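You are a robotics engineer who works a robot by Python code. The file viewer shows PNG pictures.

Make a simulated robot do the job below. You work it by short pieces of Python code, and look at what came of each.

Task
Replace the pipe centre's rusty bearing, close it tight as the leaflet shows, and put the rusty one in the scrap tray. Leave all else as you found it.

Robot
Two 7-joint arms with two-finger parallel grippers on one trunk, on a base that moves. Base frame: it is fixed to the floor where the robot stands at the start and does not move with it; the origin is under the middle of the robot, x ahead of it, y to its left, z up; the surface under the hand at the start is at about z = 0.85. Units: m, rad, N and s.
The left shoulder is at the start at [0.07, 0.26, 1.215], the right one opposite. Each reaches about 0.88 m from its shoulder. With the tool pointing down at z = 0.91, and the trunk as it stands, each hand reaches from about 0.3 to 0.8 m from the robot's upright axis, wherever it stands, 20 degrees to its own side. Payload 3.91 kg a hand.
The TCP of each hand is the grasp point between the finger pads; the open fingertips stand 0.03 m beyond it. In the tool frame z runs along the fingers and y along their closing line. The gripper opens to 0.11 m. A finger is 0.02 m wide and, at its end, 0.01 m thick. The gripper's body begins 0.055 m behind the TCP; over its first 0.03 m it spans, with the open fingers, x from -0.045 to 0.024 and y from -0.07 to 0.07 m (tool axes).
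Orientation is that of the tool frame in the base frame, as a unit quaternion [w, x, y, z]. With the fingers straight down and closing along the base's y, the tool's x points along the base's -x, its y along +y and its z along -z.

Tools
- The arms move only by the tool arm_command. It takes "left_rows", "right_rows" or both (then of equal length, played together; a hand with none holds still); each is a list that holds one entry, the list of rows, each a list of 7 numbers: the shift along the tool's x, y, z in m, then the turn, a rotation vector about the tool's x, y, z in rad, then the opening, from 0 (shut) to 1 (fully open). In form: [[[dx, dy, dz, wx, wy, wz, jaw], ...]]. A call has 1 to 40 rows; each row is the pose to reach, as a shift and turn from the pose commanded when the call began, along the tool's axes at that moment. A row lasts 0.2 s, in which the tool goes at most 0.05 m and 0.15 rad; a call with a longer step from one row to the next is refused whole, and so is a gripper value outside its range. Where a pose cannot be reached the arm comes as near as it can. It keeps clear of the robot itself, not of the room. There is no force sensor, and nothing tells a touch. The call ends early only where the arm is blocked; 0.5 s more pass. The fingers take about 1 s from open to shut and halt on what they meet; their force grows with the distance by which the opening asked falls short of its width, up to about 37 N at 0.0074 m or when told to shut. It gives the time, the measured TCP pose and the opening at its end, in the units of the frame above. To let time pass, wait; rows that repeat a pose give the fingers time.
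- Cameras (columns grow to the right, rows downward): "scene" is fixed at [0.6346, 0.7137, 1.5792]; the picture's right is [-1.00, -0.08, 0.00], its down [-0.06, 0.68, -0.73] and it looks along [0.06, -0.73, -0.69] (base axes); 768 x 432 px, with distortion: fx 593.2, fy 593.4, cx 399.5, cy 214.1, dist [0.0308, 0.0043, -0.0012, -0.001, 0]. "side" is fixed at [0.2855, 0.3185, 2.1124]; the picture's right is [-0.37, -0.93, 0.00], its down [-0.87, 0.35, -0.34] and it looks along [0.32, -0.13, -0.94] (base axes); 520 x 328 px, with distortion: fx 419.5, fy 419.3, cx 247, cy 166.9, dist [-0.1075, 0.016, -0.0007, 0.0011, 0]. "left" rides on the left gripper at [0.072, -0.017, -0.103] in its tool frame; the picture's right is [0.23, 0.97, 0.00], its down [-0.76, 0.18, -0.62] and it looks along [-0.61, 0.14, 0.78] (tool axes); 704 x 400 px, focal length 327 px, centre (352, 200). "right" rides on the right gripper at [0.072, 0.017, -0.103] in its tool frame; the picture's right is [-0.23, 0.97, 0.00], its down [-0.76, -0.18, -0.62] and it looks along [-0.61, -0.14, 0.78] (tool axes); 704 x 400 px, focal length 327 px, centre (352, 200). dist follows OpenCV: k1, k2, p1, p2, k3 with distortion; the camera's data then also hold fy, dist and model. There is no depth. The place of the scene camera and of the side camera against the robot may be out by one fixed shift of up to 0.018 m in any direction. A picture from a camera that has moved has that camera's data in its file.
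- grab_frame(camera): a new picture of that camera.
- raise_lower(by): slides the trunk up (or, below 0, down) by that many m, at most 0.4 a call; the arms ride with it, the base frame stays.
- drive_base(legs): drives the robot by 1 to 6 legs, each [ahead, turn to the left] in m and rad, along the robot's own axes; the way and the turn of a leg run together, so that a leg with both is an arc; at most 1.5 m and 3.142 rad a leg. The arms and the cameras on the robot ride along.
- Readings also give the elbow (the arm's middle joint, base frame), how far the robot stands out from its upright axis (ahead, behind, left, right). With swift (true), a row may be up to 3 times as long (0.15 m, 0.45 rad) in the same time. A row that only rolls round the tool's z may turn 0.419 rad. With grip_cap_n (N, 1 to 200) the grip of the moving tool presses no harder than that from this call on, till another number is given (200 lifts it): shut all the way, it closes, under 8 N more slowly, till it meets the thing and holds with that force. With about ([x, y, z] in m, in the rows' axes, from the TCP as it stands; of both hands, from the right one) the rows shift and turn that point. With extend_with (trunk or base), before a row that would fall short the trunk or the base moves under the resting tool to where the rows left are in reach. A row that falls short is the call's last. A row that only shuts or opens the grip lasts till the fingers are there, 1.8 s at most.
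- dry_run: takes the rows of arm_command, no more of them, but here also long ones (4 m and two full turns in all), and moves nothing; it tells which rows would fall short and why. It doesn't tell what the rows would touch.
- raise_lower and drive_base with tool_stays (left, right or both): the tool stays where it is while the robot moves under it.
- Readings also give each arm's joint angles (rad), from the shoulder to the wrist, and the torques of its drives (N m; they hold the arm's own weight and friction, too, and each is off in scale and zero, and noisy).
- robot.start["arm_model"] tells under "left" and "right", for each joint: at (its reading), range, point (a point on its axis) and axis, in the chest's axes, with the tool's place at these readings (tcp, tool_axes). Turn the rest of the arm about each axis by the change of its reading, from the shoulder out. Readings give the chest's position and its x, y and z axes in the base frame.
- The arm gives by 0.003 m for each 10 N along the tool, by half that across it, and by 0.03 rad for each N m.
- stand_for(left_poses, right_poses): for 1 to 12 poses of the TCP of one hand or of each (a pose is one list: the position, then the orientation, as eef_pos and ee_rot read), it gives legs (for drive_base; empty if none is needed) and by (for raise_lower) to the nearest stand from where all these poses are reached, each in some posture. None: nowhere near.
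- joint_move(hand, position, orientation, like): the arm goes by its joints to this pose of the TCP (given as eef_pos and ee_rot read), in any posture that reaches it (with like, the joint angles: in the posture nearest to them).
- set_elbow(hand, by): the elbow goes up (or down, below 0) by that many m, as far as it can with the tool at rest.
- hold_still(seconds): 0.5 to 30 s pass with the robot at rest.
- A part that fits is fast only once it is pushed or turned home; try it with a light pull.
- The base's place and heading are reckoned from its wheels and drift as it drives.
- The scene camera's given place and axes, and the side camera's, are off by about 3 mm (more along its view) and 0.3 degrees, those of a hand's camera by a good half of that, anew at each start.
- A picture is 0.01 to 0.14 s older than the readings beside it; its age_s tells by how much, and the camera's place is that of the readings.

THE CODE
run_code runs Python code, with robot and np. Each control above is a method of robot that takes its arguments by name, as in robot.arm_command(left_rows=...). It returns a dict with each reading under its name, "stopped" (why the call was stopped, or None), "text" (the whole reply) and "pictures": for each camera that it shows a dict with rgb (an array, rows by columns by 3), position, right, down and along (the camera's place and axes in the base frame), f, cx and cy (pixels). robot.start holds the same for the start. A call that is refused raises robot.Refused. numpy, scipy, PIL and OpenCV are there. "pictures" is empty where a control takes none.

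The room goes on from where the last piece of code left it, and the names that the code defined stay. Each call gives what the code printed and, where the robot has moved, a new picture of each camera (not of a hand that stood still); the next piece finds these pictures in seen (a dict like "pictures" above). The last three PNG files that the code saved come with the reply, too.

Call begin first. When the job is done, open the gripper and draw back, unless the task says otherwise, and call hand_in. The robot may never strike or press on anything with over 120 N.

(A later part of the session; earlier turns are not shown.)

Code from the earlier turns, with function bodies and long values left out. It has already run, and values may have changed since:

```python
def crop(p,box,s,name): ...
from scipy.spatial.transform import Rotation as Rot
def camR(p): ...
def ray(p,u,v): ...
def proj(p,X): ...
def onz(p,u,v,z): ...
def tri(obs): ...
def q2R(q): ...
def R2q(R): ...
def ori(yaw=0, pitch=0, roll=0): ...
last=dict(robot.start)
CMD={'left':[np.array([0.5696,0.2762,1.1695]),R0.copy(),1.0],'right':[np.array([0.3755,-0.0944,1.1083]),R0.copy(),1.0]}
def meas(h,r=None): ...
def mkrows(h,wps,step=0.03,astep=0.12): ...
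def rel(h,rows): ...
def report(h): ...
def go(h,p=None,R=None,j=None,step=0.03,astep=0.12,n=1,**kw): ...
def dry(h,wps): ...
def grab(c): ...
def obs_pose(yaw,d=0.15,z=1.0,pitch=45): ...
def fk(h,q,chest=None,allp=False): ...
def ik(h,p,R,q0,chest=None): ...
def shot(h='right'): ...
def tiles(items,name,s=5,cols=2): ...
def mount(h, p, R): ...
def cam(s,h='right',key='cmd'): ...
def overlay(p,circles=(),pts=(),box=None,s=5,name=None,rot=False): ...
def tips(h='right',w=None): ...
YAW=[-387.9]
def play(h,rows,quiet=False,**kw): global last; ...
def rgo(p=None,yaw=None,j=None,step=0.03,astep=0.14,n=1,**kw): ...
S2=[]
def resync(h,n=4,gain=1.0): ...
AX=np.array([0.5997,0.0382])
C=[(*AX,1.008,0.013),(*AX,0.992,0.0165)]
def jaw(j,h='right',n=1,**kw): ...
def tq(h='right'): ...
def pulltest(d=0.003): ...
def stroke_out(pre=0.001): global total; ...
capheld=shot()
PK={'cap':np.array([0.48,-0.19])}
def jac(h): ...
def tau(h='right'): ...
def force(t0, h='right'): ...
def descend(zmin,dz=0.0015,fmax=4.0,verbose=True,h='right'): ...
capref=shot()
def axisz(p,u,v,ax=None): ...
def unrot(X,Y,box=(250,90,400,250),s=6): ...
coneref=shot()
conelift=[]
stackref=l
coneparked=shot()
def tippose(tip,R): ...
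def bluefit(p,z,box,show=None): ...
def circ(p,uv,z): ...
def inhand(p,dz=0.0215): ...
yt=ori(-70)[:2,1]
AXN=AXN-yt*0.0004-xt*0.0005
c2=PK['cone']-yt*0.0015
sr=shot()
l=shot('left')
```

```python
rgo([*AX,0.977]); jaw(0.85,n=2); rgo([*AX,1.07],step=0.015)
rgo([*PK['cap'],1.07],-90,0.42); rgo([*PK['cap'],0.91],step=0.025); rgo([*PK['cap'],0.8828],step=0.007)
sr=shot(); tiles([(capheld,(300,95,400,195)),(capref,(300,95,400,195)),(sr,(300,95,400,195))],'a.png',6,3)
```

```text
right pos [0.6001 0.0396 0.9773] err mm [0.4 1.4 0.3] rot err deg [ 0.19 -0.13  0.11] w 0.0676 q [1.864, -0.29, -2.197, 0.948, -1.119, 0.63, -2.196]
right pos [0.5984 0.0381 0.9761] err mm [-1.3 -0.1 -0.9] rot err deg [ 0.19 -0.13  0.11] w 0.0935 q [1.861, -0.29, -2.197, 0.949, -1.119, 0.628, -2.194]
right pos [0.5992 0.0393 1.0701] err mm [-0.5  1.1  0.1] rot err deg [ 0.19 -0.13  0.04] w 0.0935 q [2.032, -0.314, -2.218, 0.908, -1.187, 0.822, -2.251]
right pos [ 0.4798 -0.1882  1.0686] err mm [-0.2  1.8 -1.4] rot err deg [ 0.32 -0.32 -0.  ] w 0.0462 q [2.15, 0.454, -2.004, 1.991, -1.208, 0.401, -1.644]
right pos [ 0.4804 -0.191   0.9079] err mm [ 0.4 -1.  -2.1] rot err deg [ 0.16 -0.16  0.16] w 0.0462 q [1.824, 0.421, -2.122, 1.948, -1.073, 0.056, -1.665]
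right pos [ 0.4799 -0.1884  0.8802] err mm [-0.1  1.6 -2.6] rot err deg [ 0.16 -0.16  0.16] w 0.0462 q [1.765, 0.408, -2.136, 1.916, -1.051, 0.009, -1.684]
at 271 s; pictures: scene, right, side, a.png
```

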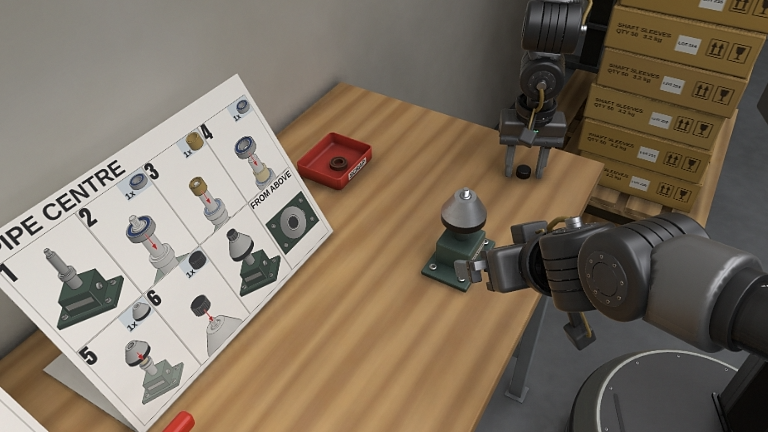

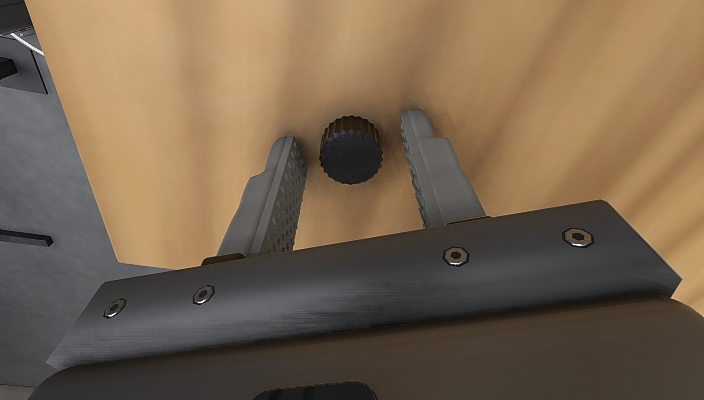

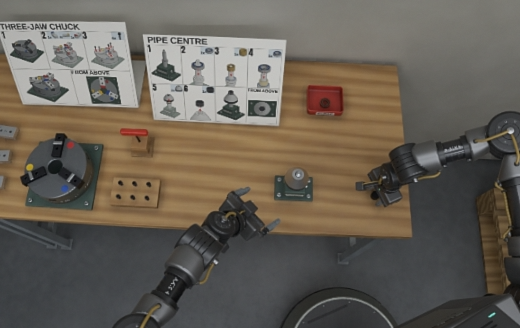

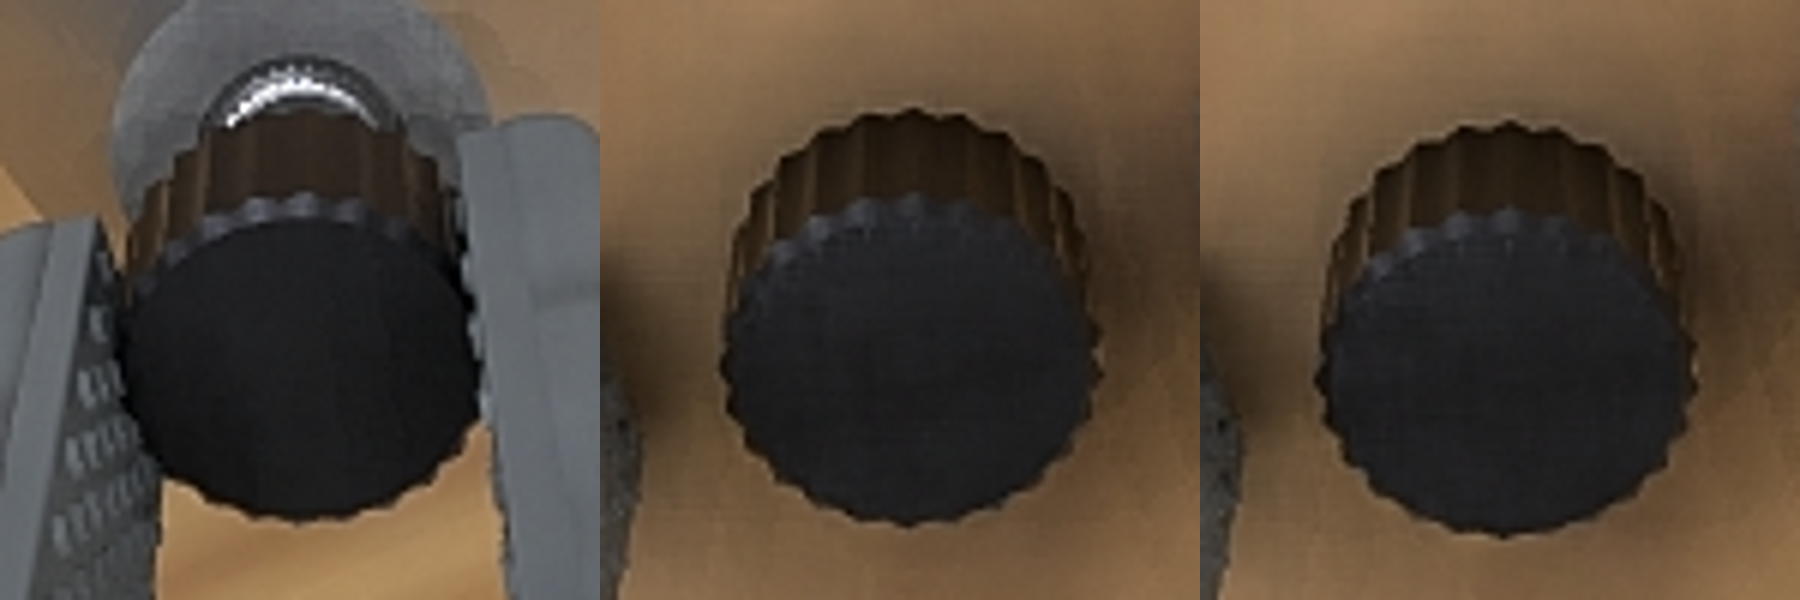

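```python
c3=PK['cap']+np.array([0,-0.0008])
rgo([*c3,0.8832]); jaw(0,n=2); rgo([*c3,0.90],step=0.006); rgo([*c3,1.07]); rgo([*AX,1.07],-40); rgo([*AX,1.045],step=0.006)
sr=shot(); l=shot('left'); tiles([(capheld,(295,70,405,195)),(sr,(295,70,405,195))],'a.png',8)
overlay(cam(l,'left'),[],[],(270,130,380,240),8,'b.png',True)
```

```text
right pos [ 0.4791 -0.1901  0.8818] err mm [-0.9  0.7 -1.4] rot err deg [ 0.16 -0.16  0.16] w 0.0462 q [1.766, 0.412, -2.136, 1.918, -1.051, 0.01, -1.686]
right pos [ 0.4796 -0.19    0.8815] err mm [-0.4  0.8 -1.7] rot err deg [ 0.16 -0.16  0.16] w 0.0257 q [1.766, 0.41, -2.136, 1.915, -1.051, 0.01, -1.688]
right pos [ 0.4802 -0.1889  0.8985] err mm [ 0.2  1.9 -1.5] rot err deg [ 0.16 -0.16  0.16] w 0.0257 q [1.815, 0.414, -2.14, 1.941, -1.052, 0.047, -1.669]
right pos [ 0.4802 -0.1913  1.0679] err mm [ 0.2 -0.5 -2.1] rot err deg [ 0.16 -0.16  0.16] w 0.0257 q [2.15, 0.456, -2.0, 1.99, -1.215, 0.408, -1.648]
right pos [0.5979 0.0402 1.0697] err mm [-1.8  2.  -0.3] rot err deg [-0.08 -0.22  0.12] w 0.0257 q [2.065, -0.316, -2.293, 0.972, -1.052, 0.864, -2.67]
right pos [0.5976 0.0402 1.0447] err mm [-2.1  2.  -0.3] rot err deg [-0.08 -0.22  0.12] w 0.0257 q [2.021, -0.309, -2.292, 0.988, -1.033, 0.812, -2.649]
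at 280 s; pictures: scene, right, side, a.png, b.png
```

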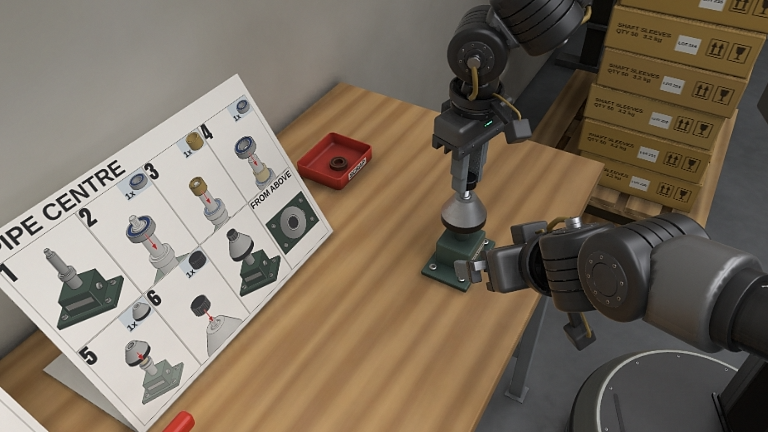

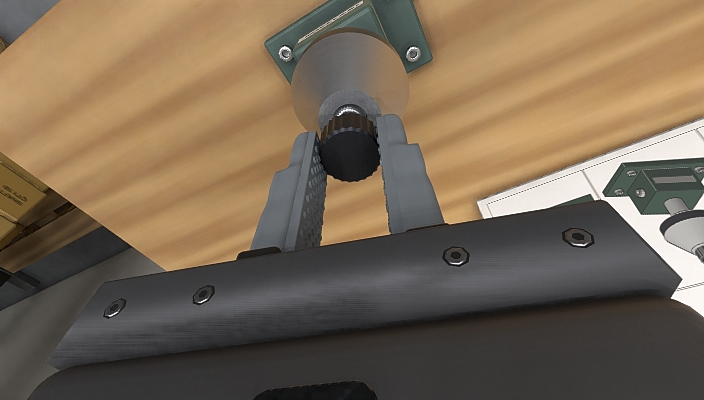

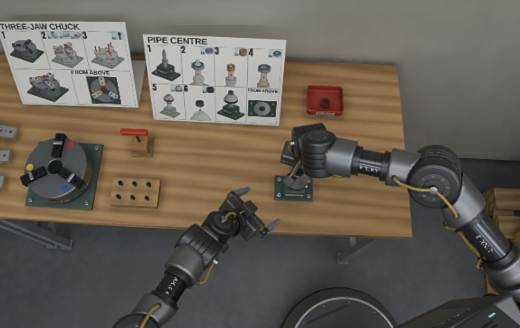

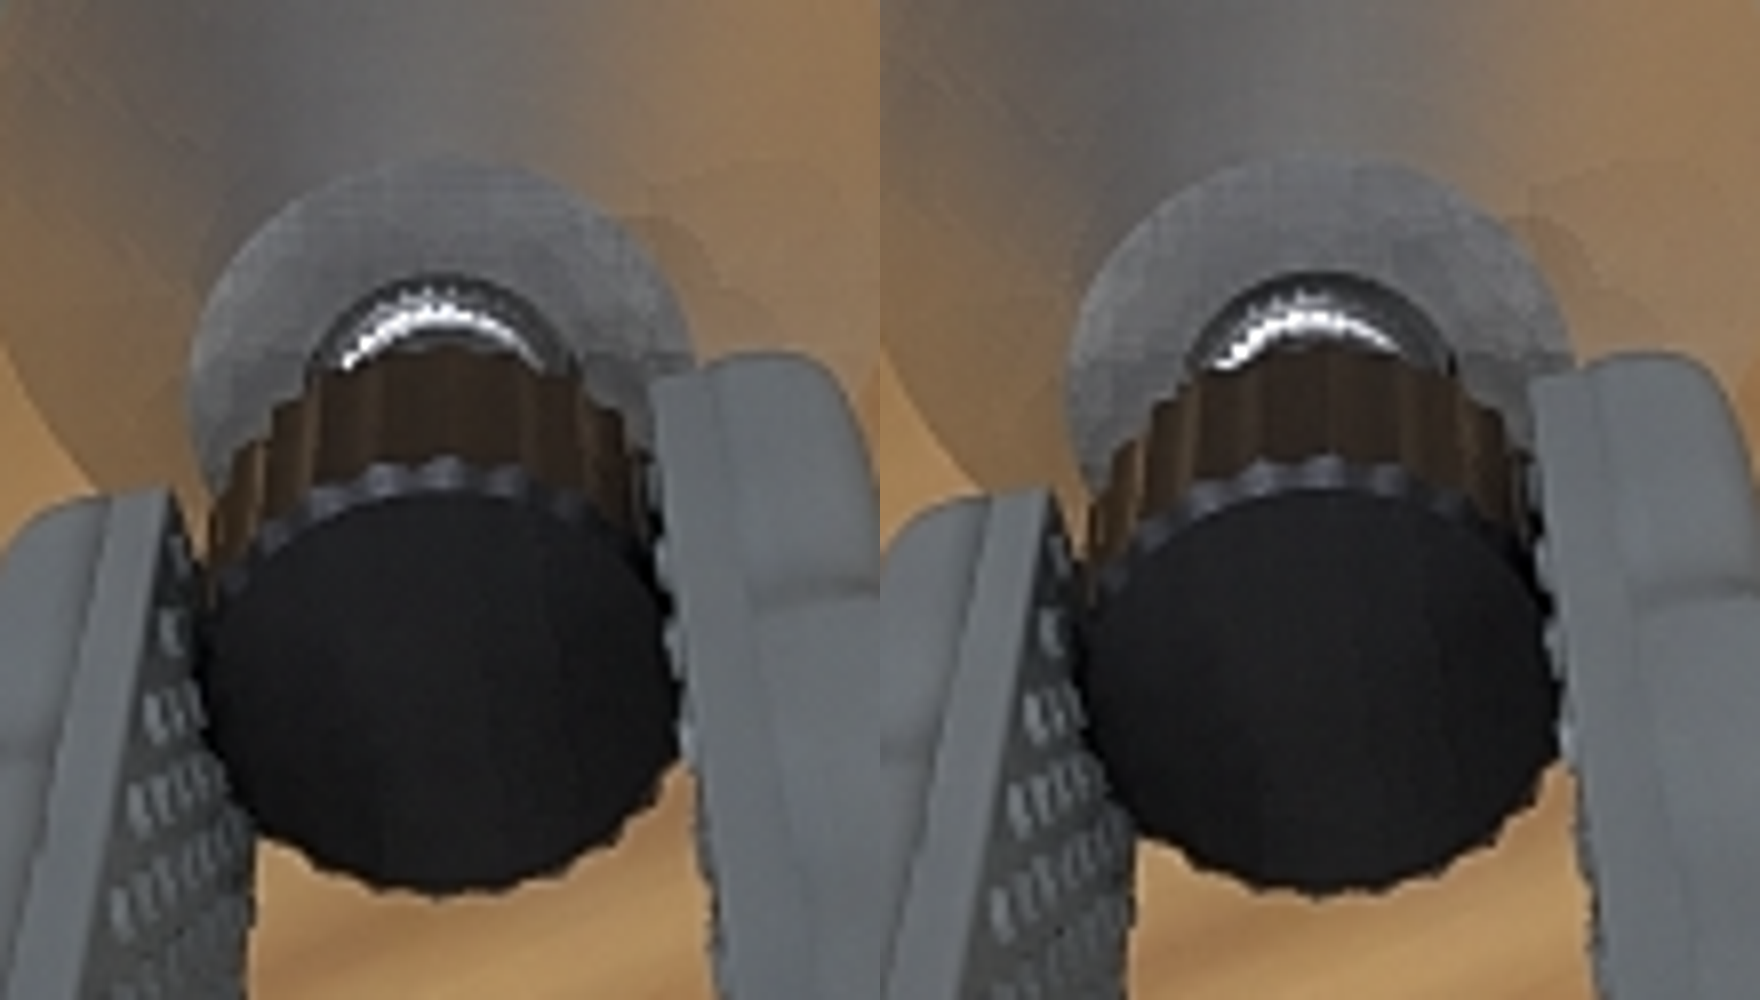

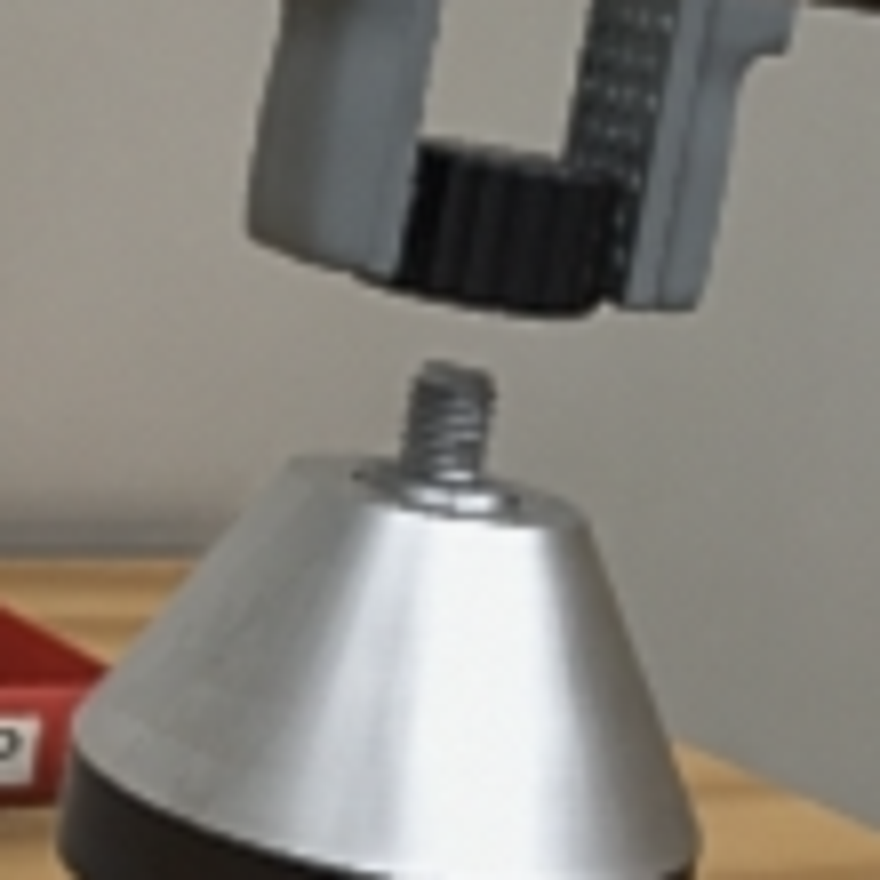

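```python
rgo([*AX,1.042]); tfree=tau()
print(descend(1.028,dz=0.001,fmax=4))
l=shot('left'); overlay(cam(l,'left'),[],[],(270,130,380,240),8,'b.png',True)
```

```text
right pos [0.5983 0.0379 1.0415] err mm [-1.4 -0.3 -0.5] rot err deg [-0.08 -0.22  0.23] w 0.0257 q [2.018, -0.309, -2.292, 0.991, -1.03, 0.805, -2.648]
z 1.0410 meas 1.0416 F [-0.1  1.1 -2.9]
z 1.0400 meas 1.0396 F [ 0.6  1.1 -2. ]
z 1.0390 meas 1.0383 F [ 0.1  0.8 -0.6]
z 1.0380 meas 1.0384 F [-0.2  1.2 -2.6]
z 1.0370 meas 1.0351 F [-0.3  1.1 -1.7]
z 1.0360 meas 1.0351 F [-0.1  1.  -0.9]
z 1.0350 meas 1.0343 F [ 0.3  0.7 -1.8]
z 1.0340 meas 1.0328 F [ 0.4  0.8 -1.8]
z 1.0330 meas 1.0326 F [-0.1  1.2 -2.2]
z 1.0320 meas 1.0305 F [-2.3  1.   1.1]
z 1.0310 meas 1.0305 F [-1.6  1.3 -3.6]
z 1.0300 meas 1.0305 F [-2.1  1.2 -7. ]
True
at 286 s; pictures: scene, right, side, b.png
```

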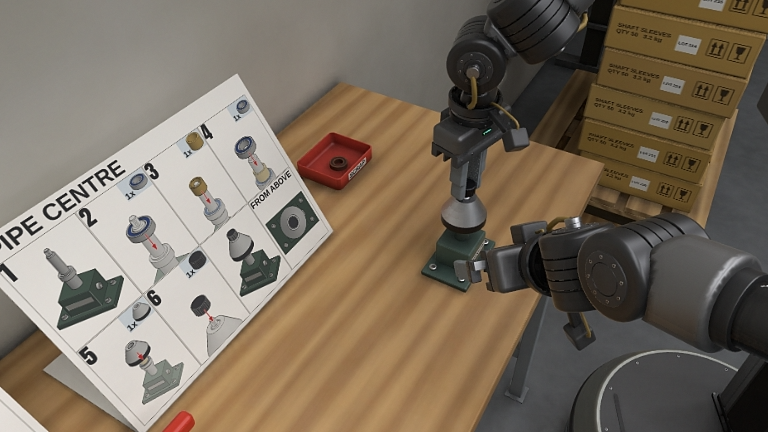

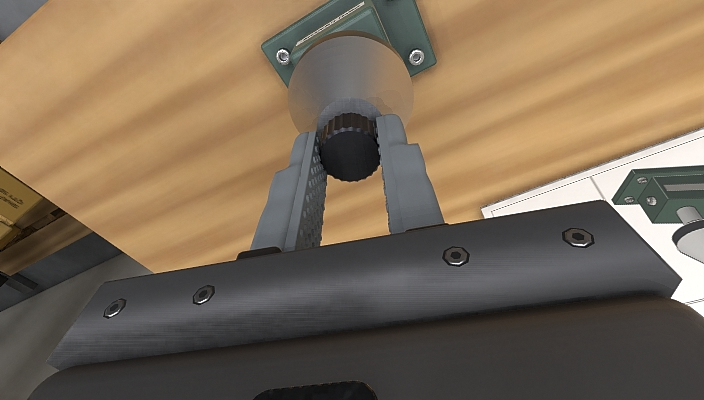

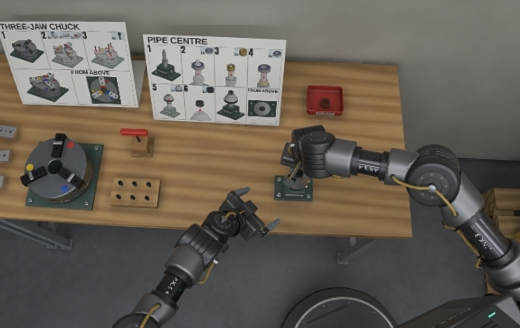

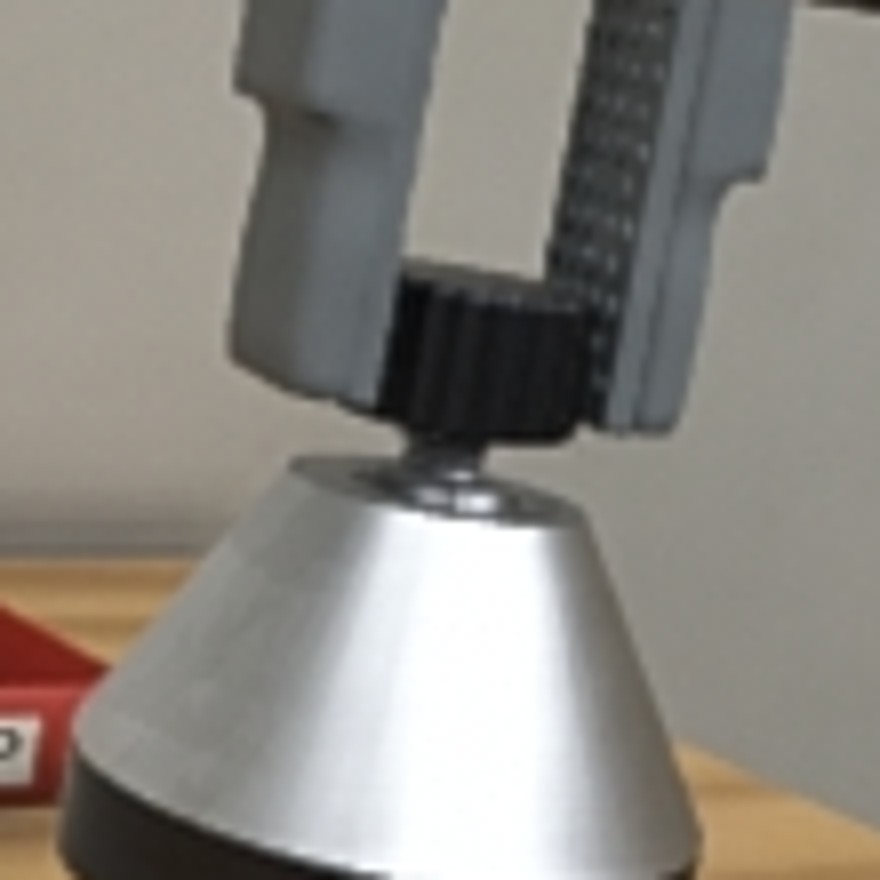

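```python
tin=0
def zin(t): return max(1.0255,1.0316-0.0015*t/360)
def turn_in(ys,pre=0.001,astep=0.15):
    global tin
    for y in ys:
        tin+=YAW[0]-y
        rgo([*AX,zin(tin)-pre],y,astep=astep); print(tin,end=''); tq()
turn_in((-115,-190,-265,-340),0.0013)
rgo([*AX,zin(tin)])
p_=pulltest(0.0025)
rgo(p_)
```

```text
right pos [0.5987 0.0383 1.0292] err mm [-1.   0.1 -0.8] rot err deg [-0.13 -0.22 -0.  ] w 0.0257 q [1.915, -0.302, -2.112, 0.86, -1.283, 0.66, -1.534]
75   tq [26.04, 1.01, 4.46, -5.23, 0.28, -0.05, -0.39]
right pos [0.5987 0.0392 1.0305] err mm [-1.   1.   0.8] rot err deg [0.   0.   0.02] w 0.0257 q [1.913, -0.305, -2.128, 0.864, -1.267, 0.672, -0.215]
150   tq [26.27, 2.61, 3.77, -5.4, 0.53, -0.78, -0.41]
right pos [0.5988 0.0408 1.0299] err mm [-0.9  2.6  0.5] rot err deg [ 0.    0.   -0.06] w 0.0257 q [1.915, -0.302, -2.124, 0.867, -1.267, 0.67, 1.094]
225   tq [26.88, 3.3, 3.59, -5.54, -0.64, -0.34, -0.35]
right pos [0.6005 0.0392 1.0293] err mm [0.8 1.  0.3] rot err deg [ 0.13 -0.09  0.04] w 0.0257 q [1.918, -0.3, -2.122, 0.871, -1.265, 0.67, 2.403]
300   tq [26.65, 1.76, 3.63, -5.09, -0.77, 0.44, -0.44]
right pos [0.6005 0.0392 1.0293] err mm [ 0.8  1.  -1. ] rot err deg [ 0.13 -0.09  0.15] w 0.0257 q [1.918, -0.3, -2.122, 0.873, -1.265, 0.668, 2.403]
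   tq [29.15, 3.19, 4.08, -4.8, -0.98, 0.19, -0.37]
right pos [0.6005 0.0392 1.0293] err mm [ 0.8  1.  -3.5] rot err deg [ 0.13 -0.09  0.15] w 0.0257 q [1.92, -0.298, -2.121, 0.874, -1.267, 0.667, 2.403]
   tq [32.24, 3.94, 4.75, -5.79, -0.77, 0.05, -0.45]
rise mm 0.0
right pos [0.6005 0.0392 1.0293] err mm [ 0.8  1.  -1. ] rot err deg [ 0.13 -0.09  0.15] w 0.0257 q [1.918, -0.3, -2.121, 0.871, -1.267, 0.668, 2.402]
at 296 s; pictures: scene, right, side, a.png, b.png
```

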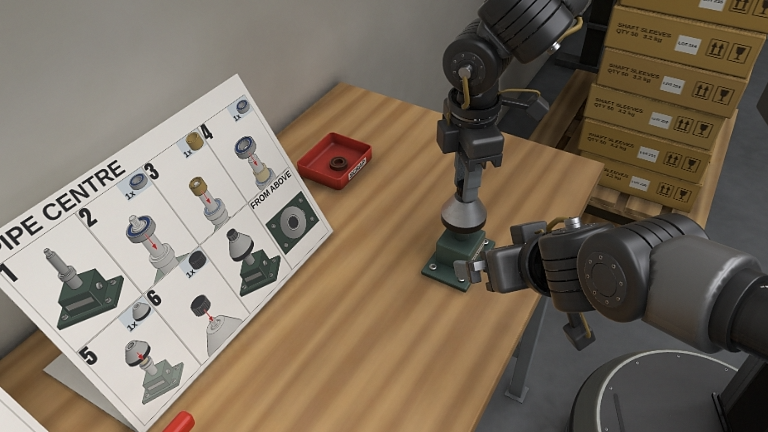

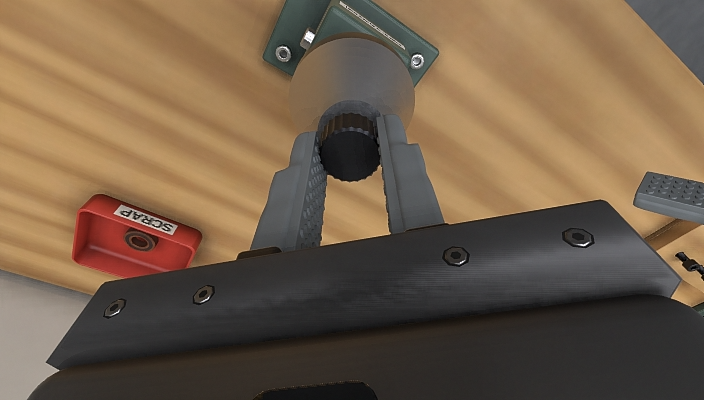

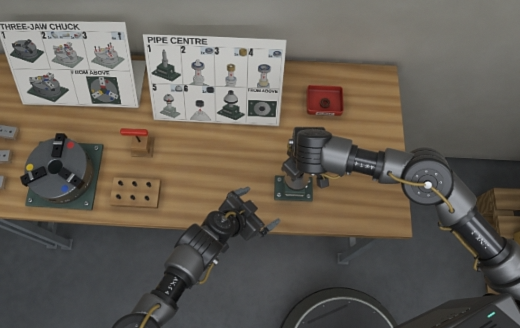

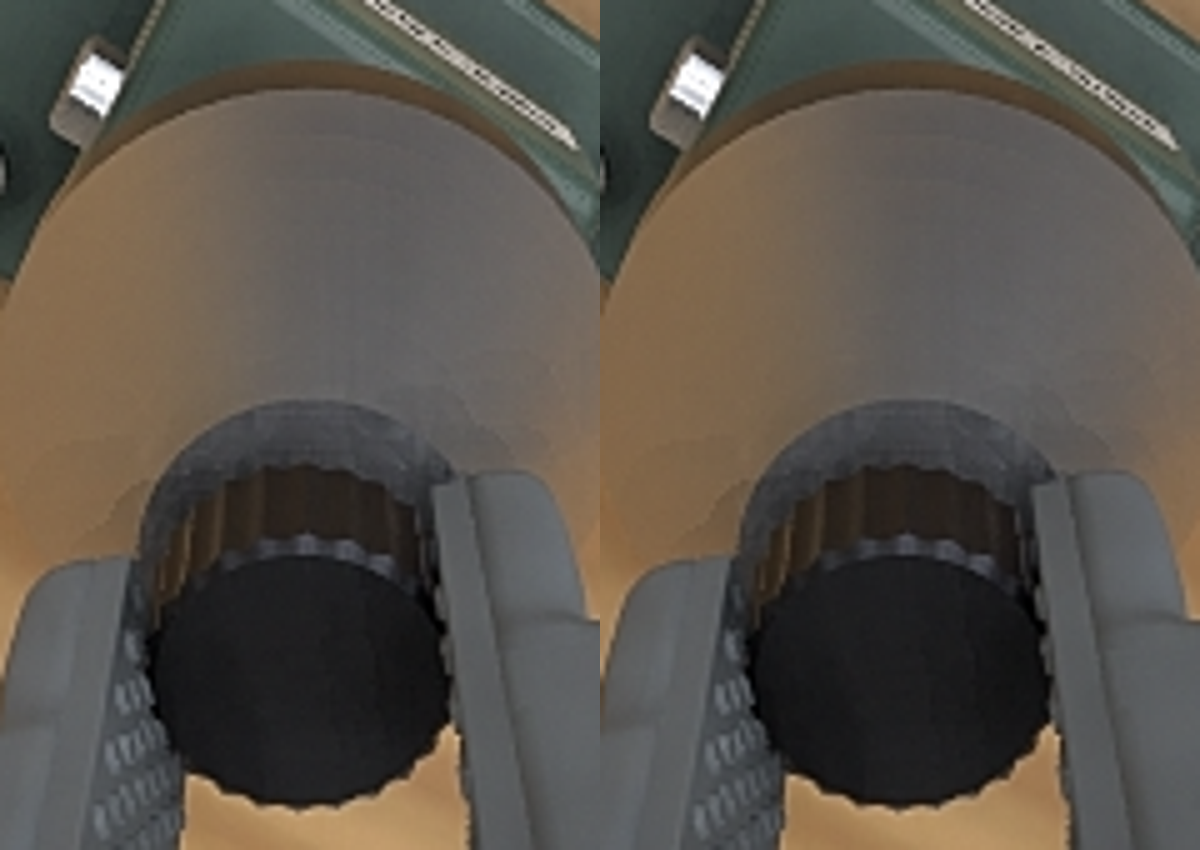

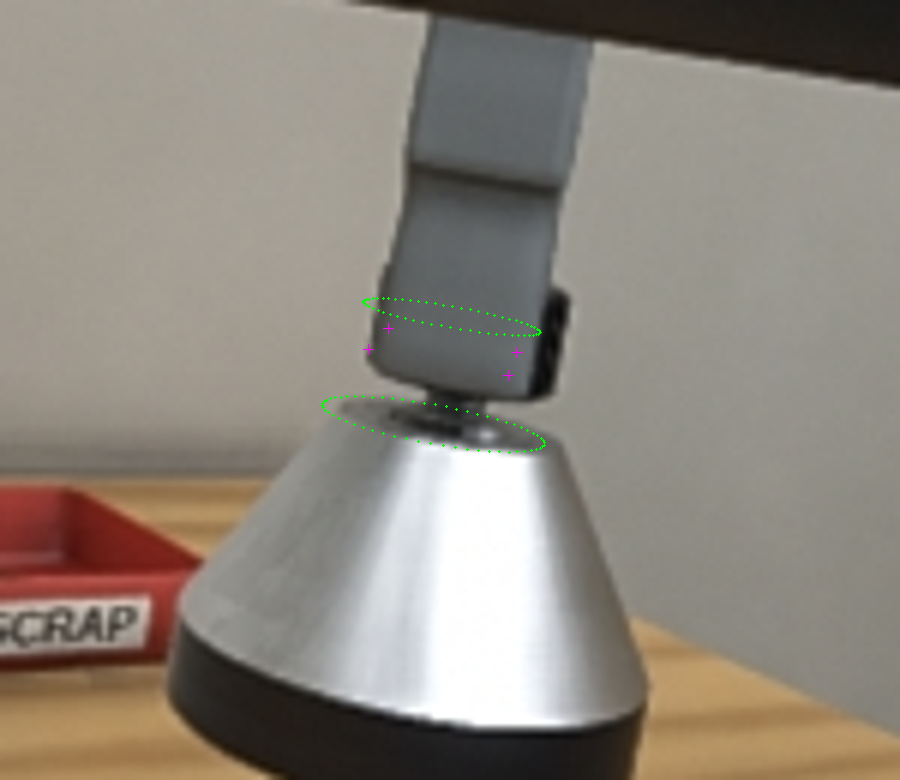

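```python
def regrip(y=-40):
    jaw(0.36,n=2,quiet=True); rgo([*AX,zin(tin)],y,astep=0.3,quiet=True); jaw(0,n=2); tq()
for k in range(3):
    regrip(); turn_in((-140,-240,-340),0.0005,0.2)
regrip()
l=shot('left'); overlay(cam(l,'left'),C,[],(250,120,400,250),6,'b.png',True)
```

```text
right pos [0.5976 0.0389 1.0303] err mm [-2.1  0.7 -0.1] rot err deg [ 0.11 -0.04  0.38] w 0.0258 q [2.035, -0.314, -2.379, 1.052, -0.871, 0.829, -2.532]
   tq [27.72, 3.95, 3.02, -7.14, -0.19, -0.06, -0.37]
right pos [0.6001 0.0391 1.0292] err mm [ 0.4  0.9 -0.2] rot err deg [-0.11 -0.04 -0.01] w 0.0258 q [1.913, -0.304, -2.133, 0.867, -1.258, 0.672, -1.084]
400   tq [28.71, 3.05, 4.2, -5.14, -0.1, -0.33, -0.37]
right pos [0.6004 0.0387 1.029 ] err mm [ 0.7  0.5 -0. ] rot err deg [-0.06 -0.1   0.1 ] w 0.0258 q [1.909, -0.3, -2.112, 0.866, -1.278, 0.656, 0.649]
500   tq [26.74, 1.76, 4.75, -5.08, -0.29, 0.34, -0.43]
right pos [0.5982 0.0386 1.028 ] err mm [-1.5  0.4 -0.6] rot err deg [-0.02  0.11  0.15] w 0.0258 q [1.906, -0.3, -2.108, 0.86, -1.283, 0.654, 2.388]
600   tq [27.87, 2.81, 4.55, -5.65, 0.24, -0.33, -0.43]
right pos [0.6    0.0388 1.0299] err mm [0.3 0.6 0.8] rot err deg [ 0.07 -0.15  0.23] w 0.0253 q [2.037, -0.314, -2.382, 1.049, -0.869, 0.834, -2.531]
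   tq [28.02, 3.55, 3.49, -7.16, 0.09, -0.24, -0.4]
right pos [0.5998 0.0389 1.0295] err mm [0.1 0.7 1.3] rot err deg [ 0.    0.   -0.12] w 0.0253 q [1.923, -0.304, -2.142, 0.881, -1.246, 0.682, -1.068]
700   tq [26.38, 2.73, 4.37, -5.1, 0.24, -0.3, -0.4]
right pos [0.5997 0.0395 1.0273] err mm [ 0.   1.3 -0.5] rot err deg [-0.06 -0.1  -0.  ] w 0.0253 q [1.916, -0.304, -2.138, 0.876, -1.25, 0.677, 0.67]
800   tq [25.91, 2.49, 4.19, -4.94, 0.0, -0.09, -0.35]
right pos [0.5999 0.0394 1.0268] err mm [ 0.2  1.2 -0.6] rot err deg [0.   0.   0.15] w 0.0253 q [1.915, -0.302, -2.129, 0.871, -1.258, 0.672, 2.409]
900   tq [25.43, 2.29, 4.27, -4.68, 0.02, -0.04, -0.36]
right pos [0.5986 0.0386 1.0288] err mm [-1.1  0.4  0.9] rot err deg [-0.15 -0.07  0.01] w 0.0255 q [2.032, -0.316, -2.381, 1.045, -0.878, 0.831, -2.534]
   tq [27.22, 3.3, 3.22, -6.69, 0.15, -0.31, -0.42]
right pos [0.5988 0.0386 1.0284] err mm [-0.9  0.4  1.5] rot err deg [ 0.    0.   -0.12] w 0.0255 q [1.922, -0.302, -2.149, 0.887, -1.234, 0.684, -1.059]
1000   tq [26.53, 2.55, 3.76, -4.84, -0.26, -0.06, -0.31]
right pos [0.5988 0.0389 1.026 ] err mm [-0.9  0.7 -0.5] rot err deg [ 0.1  -0.06 -0.1 ] w 0.0255 q [1.915, -0.302, -2.138, 0.878, -1.248, 0.674, 0.675]
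1100   tq [25.91, 2.34, 4.38, -4.75, 0.14, -0.17, -0.31]
right pos [0.5986 0.039  1.0256] err mm [-1.1  0.8 -0.5] rot err deg [ 0.11  0.02 -0.3 ] w 0.0255 q [1.906, -0.302, -2.119, 0.864, -1.271, 0.66, 2.402]
1200   tq [25.34, 1.73, 3.77, -4.97, -0.05, 0.07, -0.34]
right pos [0.5997 0.0395 1.0254] err mm [ 0.   1.3 -1.2] rot err deg [-0.11  0.04  0.12] w 0.0257 q [2.028, -0.312, -2.375, 1.047, -0.881, 0.826, -2.538]
   tq [27.7, 3.94, 3.02, -6.39, -0.39, -0.1, -0.37]
at 345 s; pictures: scene, right, side, b.png
```

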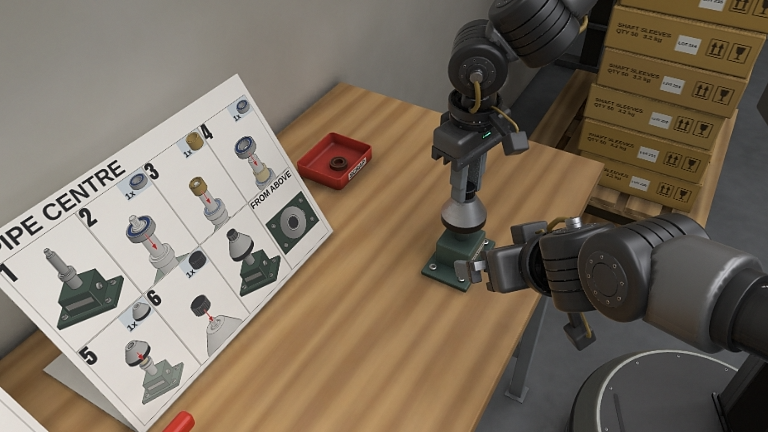

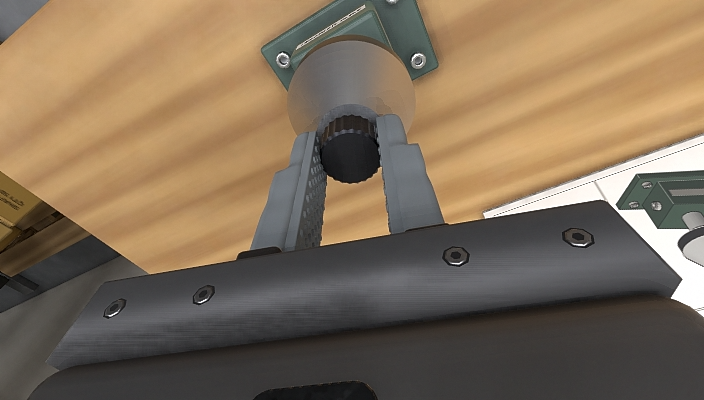

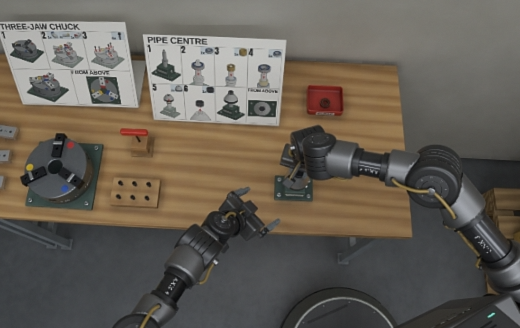

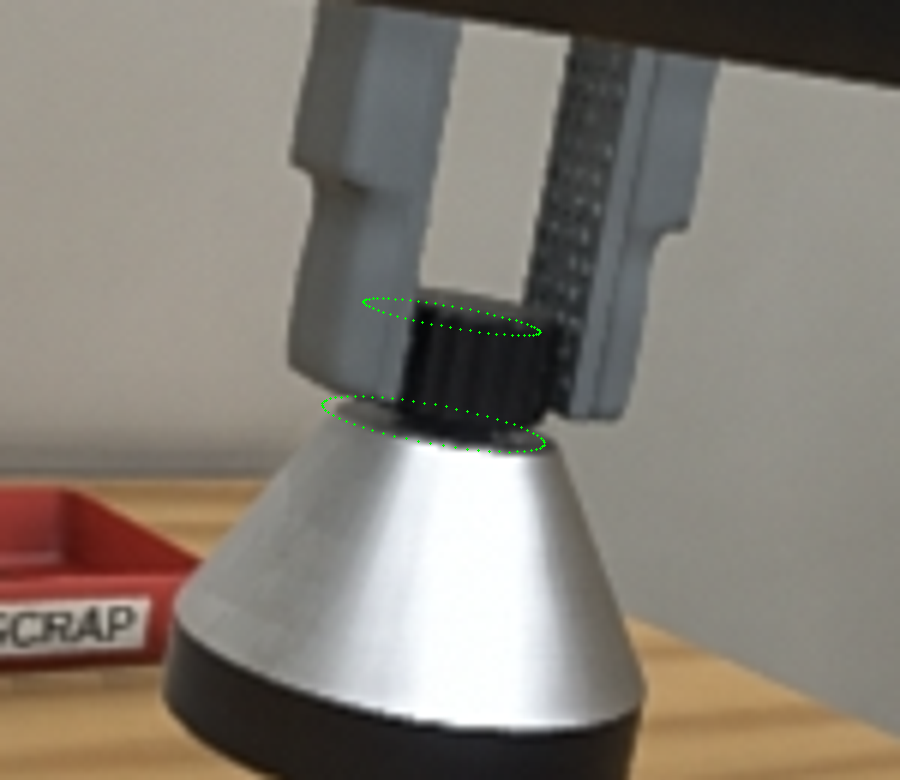

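```python
turn_in((-120,-200),0.0003)
TT=[]
def yawerr(): return Rot.from_matrix(meas('right')[1]@CMD['right'][1].T).as_rotvec(degrees=True)[2]
while YAW[0]>-340:
    tin+=7; rgo([*AX,zin(tin)-0.0003],YAW[0]-7,astep=0.07,quiet=True); t7=last['right_joint torques'][6]+0.38
    print(tin,YAW[0],round(t7,2),round(yawerr(),2),last['right_gripper_width']); TT.append(shot())
    if t7>0.42: break
tiles([(s,(305,100,395,190)) for s in TT[-4:]],'a.png',7)
```

```text
right pos [0.6009 0.039  1.0243] err mm [ 1.2  0.8 -1.7] rot err deg [ 0.    0.   -0.25] w 0.0257 q [1.899, -0.302, -2.11, 0.86, -1.278, 0.649, -1.442]
1280   tq [29.82, 2.7, 4.9, -6.59, 0.32, -0.42, -0.41]
right pos [0.6009 0.0387 1.024 ] err mm [ 1.2  0.5 -1.6] rot err deg [-0.02 -0.11 -0.04] w 0.0257 q [1.906, -0.298, -2.117, 0.874, -1.265, 0.653, -0.035]
1360   tq [28.37, 1.5, 4.96, -5.14, -0.47, 0.25, -0.4]
1367 -207 0.05 0.04 0.0257
1374 -214 0.05 -0.08 0.0257
1381 -221 -0.01 0.14 0.0257
1388 -228 0.05 0.1 0.0257
1395 -235 -0.06 0.08 0.0257
1402 -242 0.04 0.25 0.0257
1409 -249 0.04 0.1 0.0257
1416 -256 0.13 0.38 0.0257
1423 -263 0.19 0.38 0.0257
1430 -270 0.32 0.73 0.0257
1437 -277 0.37 0.84 0.0257
1444 -284 0.76 1.09 0.0254
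at 359 s; pictures: scene, right, side, a.png
```

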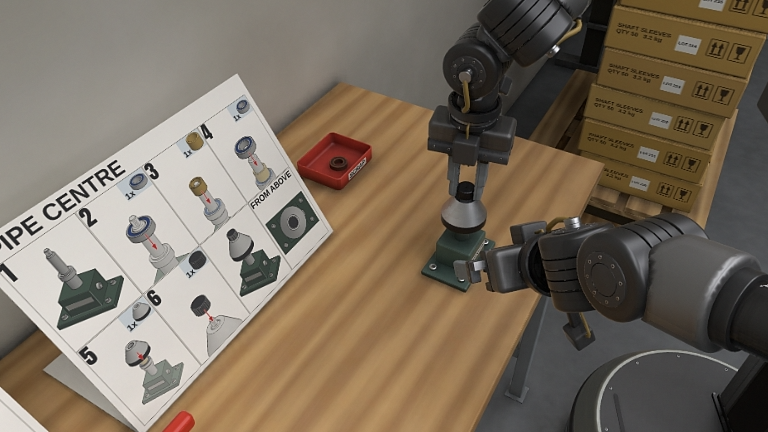

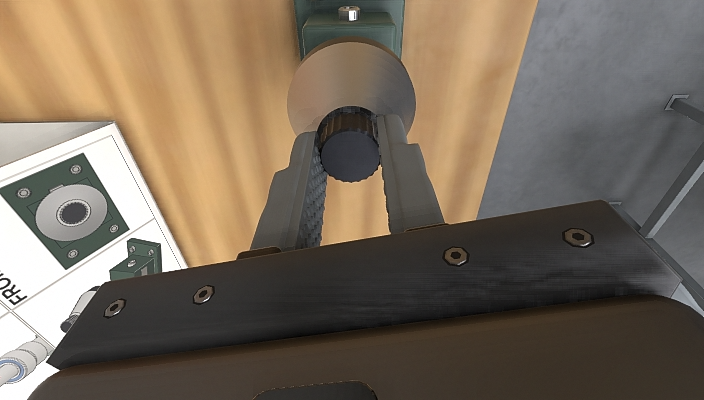

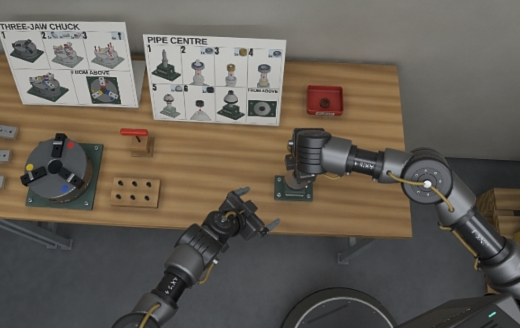

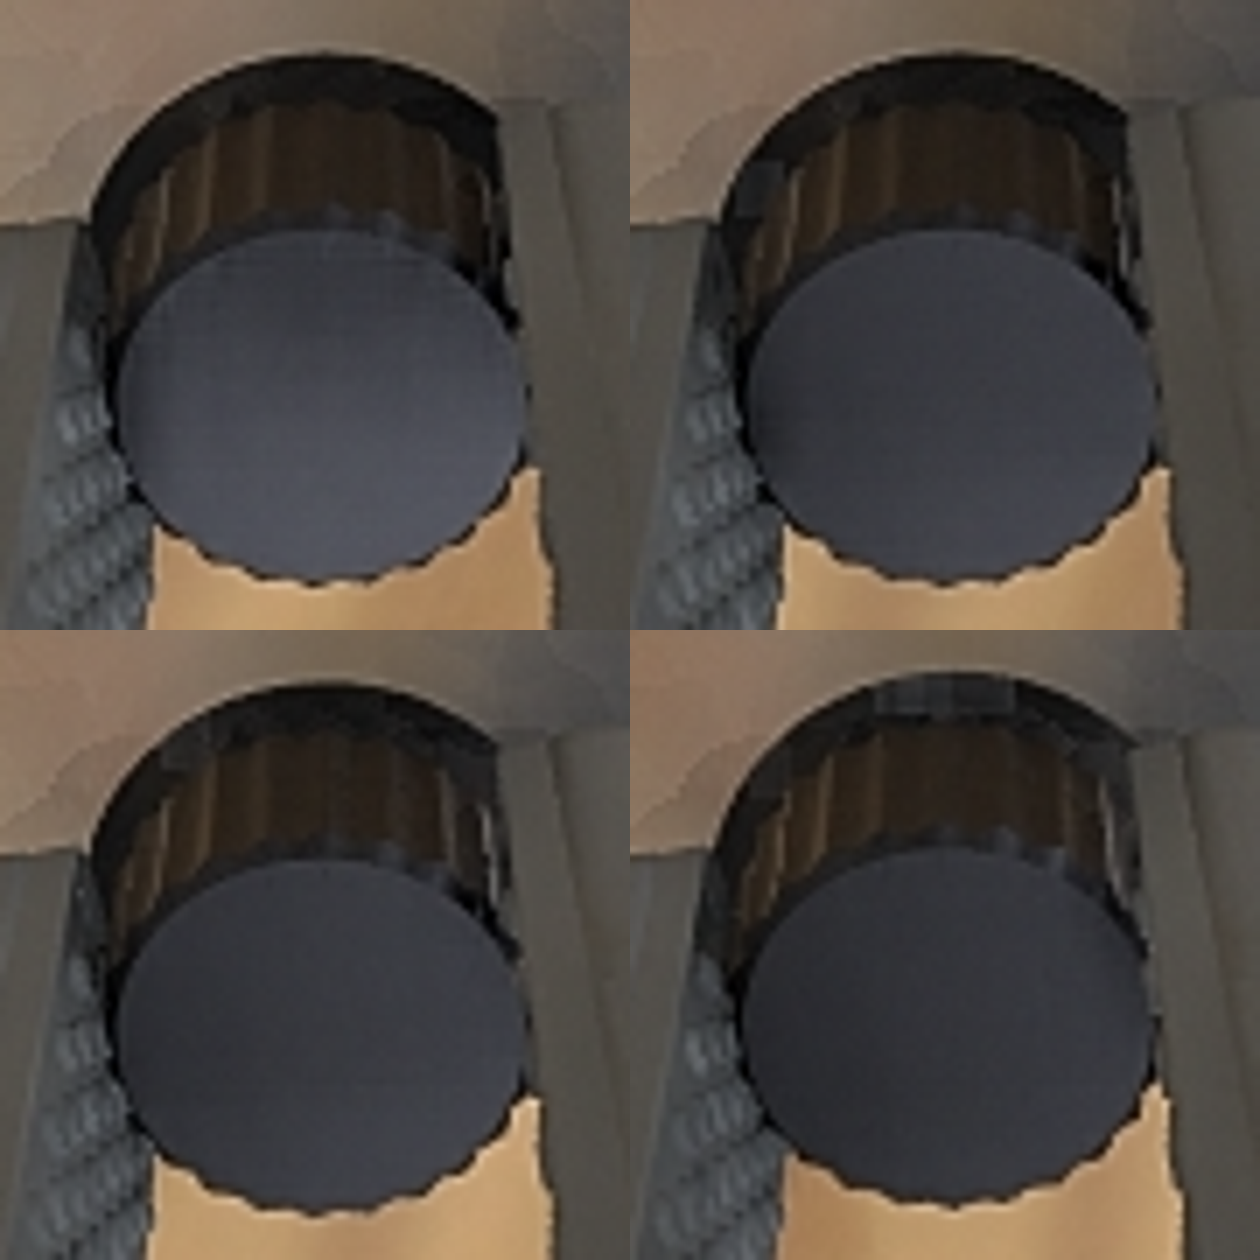

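```python
a=TT[-1]
rgo(None,YAW[0]-4,astep=0.04); tq(); b=shot()
jaw(0.4,n=3); rgo([*AX,1.045],step=0.01); rgo(None,-250); c=shot()
tiles([(a,(305,100,395,190)),(b,(305,100,395,190)),(S2[1],(305,80,395,170)),(c,(305,80,395,170))],'a.png',7)
l=shot('left'); overlay(cam(l,'left'),C,[],(250,90,400,250),6,'b.png',True)
```

```text
right pos [0.5994 0.0401 1.0238] err mm [-0.3  1.9 -1.5] rot err deg [-0.09 -0.07  0.75] w 0.0259 q [1.899, -0.298, -2.103, 0.864, -1.279, 0.642, 1.475]
   tq [30.27, 3.58, 4.55, -5.7, -1.06, 0.06, 0.15]
right pos [0.5994 0.0386 1.0269] err mm [-0.3  0.4  1.6] rot err deg [0.09 0.07 0.18] w 0.044 q [1.899, -0.298, -2.101, 0.862, -1.285, 0.642, 1.48]
right pos [0.5991 0.0388 1.0444] err mm [-0.6  0.6 -0.6] rot err deg [0.09 0.07 0.18] w 0.044 q [1.932, -0.305, -2.105, 0.846, -1.307, 0.681, 1.459]
right pos [0.5993 0.039  1.0442] err mm [-0.4  0.8 -0.8] rot err deg [0.38 0.15 0.11] w 0.044 q [2.007, -0.304, -2.262, 0.969, -1.077, 0.799, 0.979]
at 364 s; pictures: scene, right, side, a.png, b.png
```

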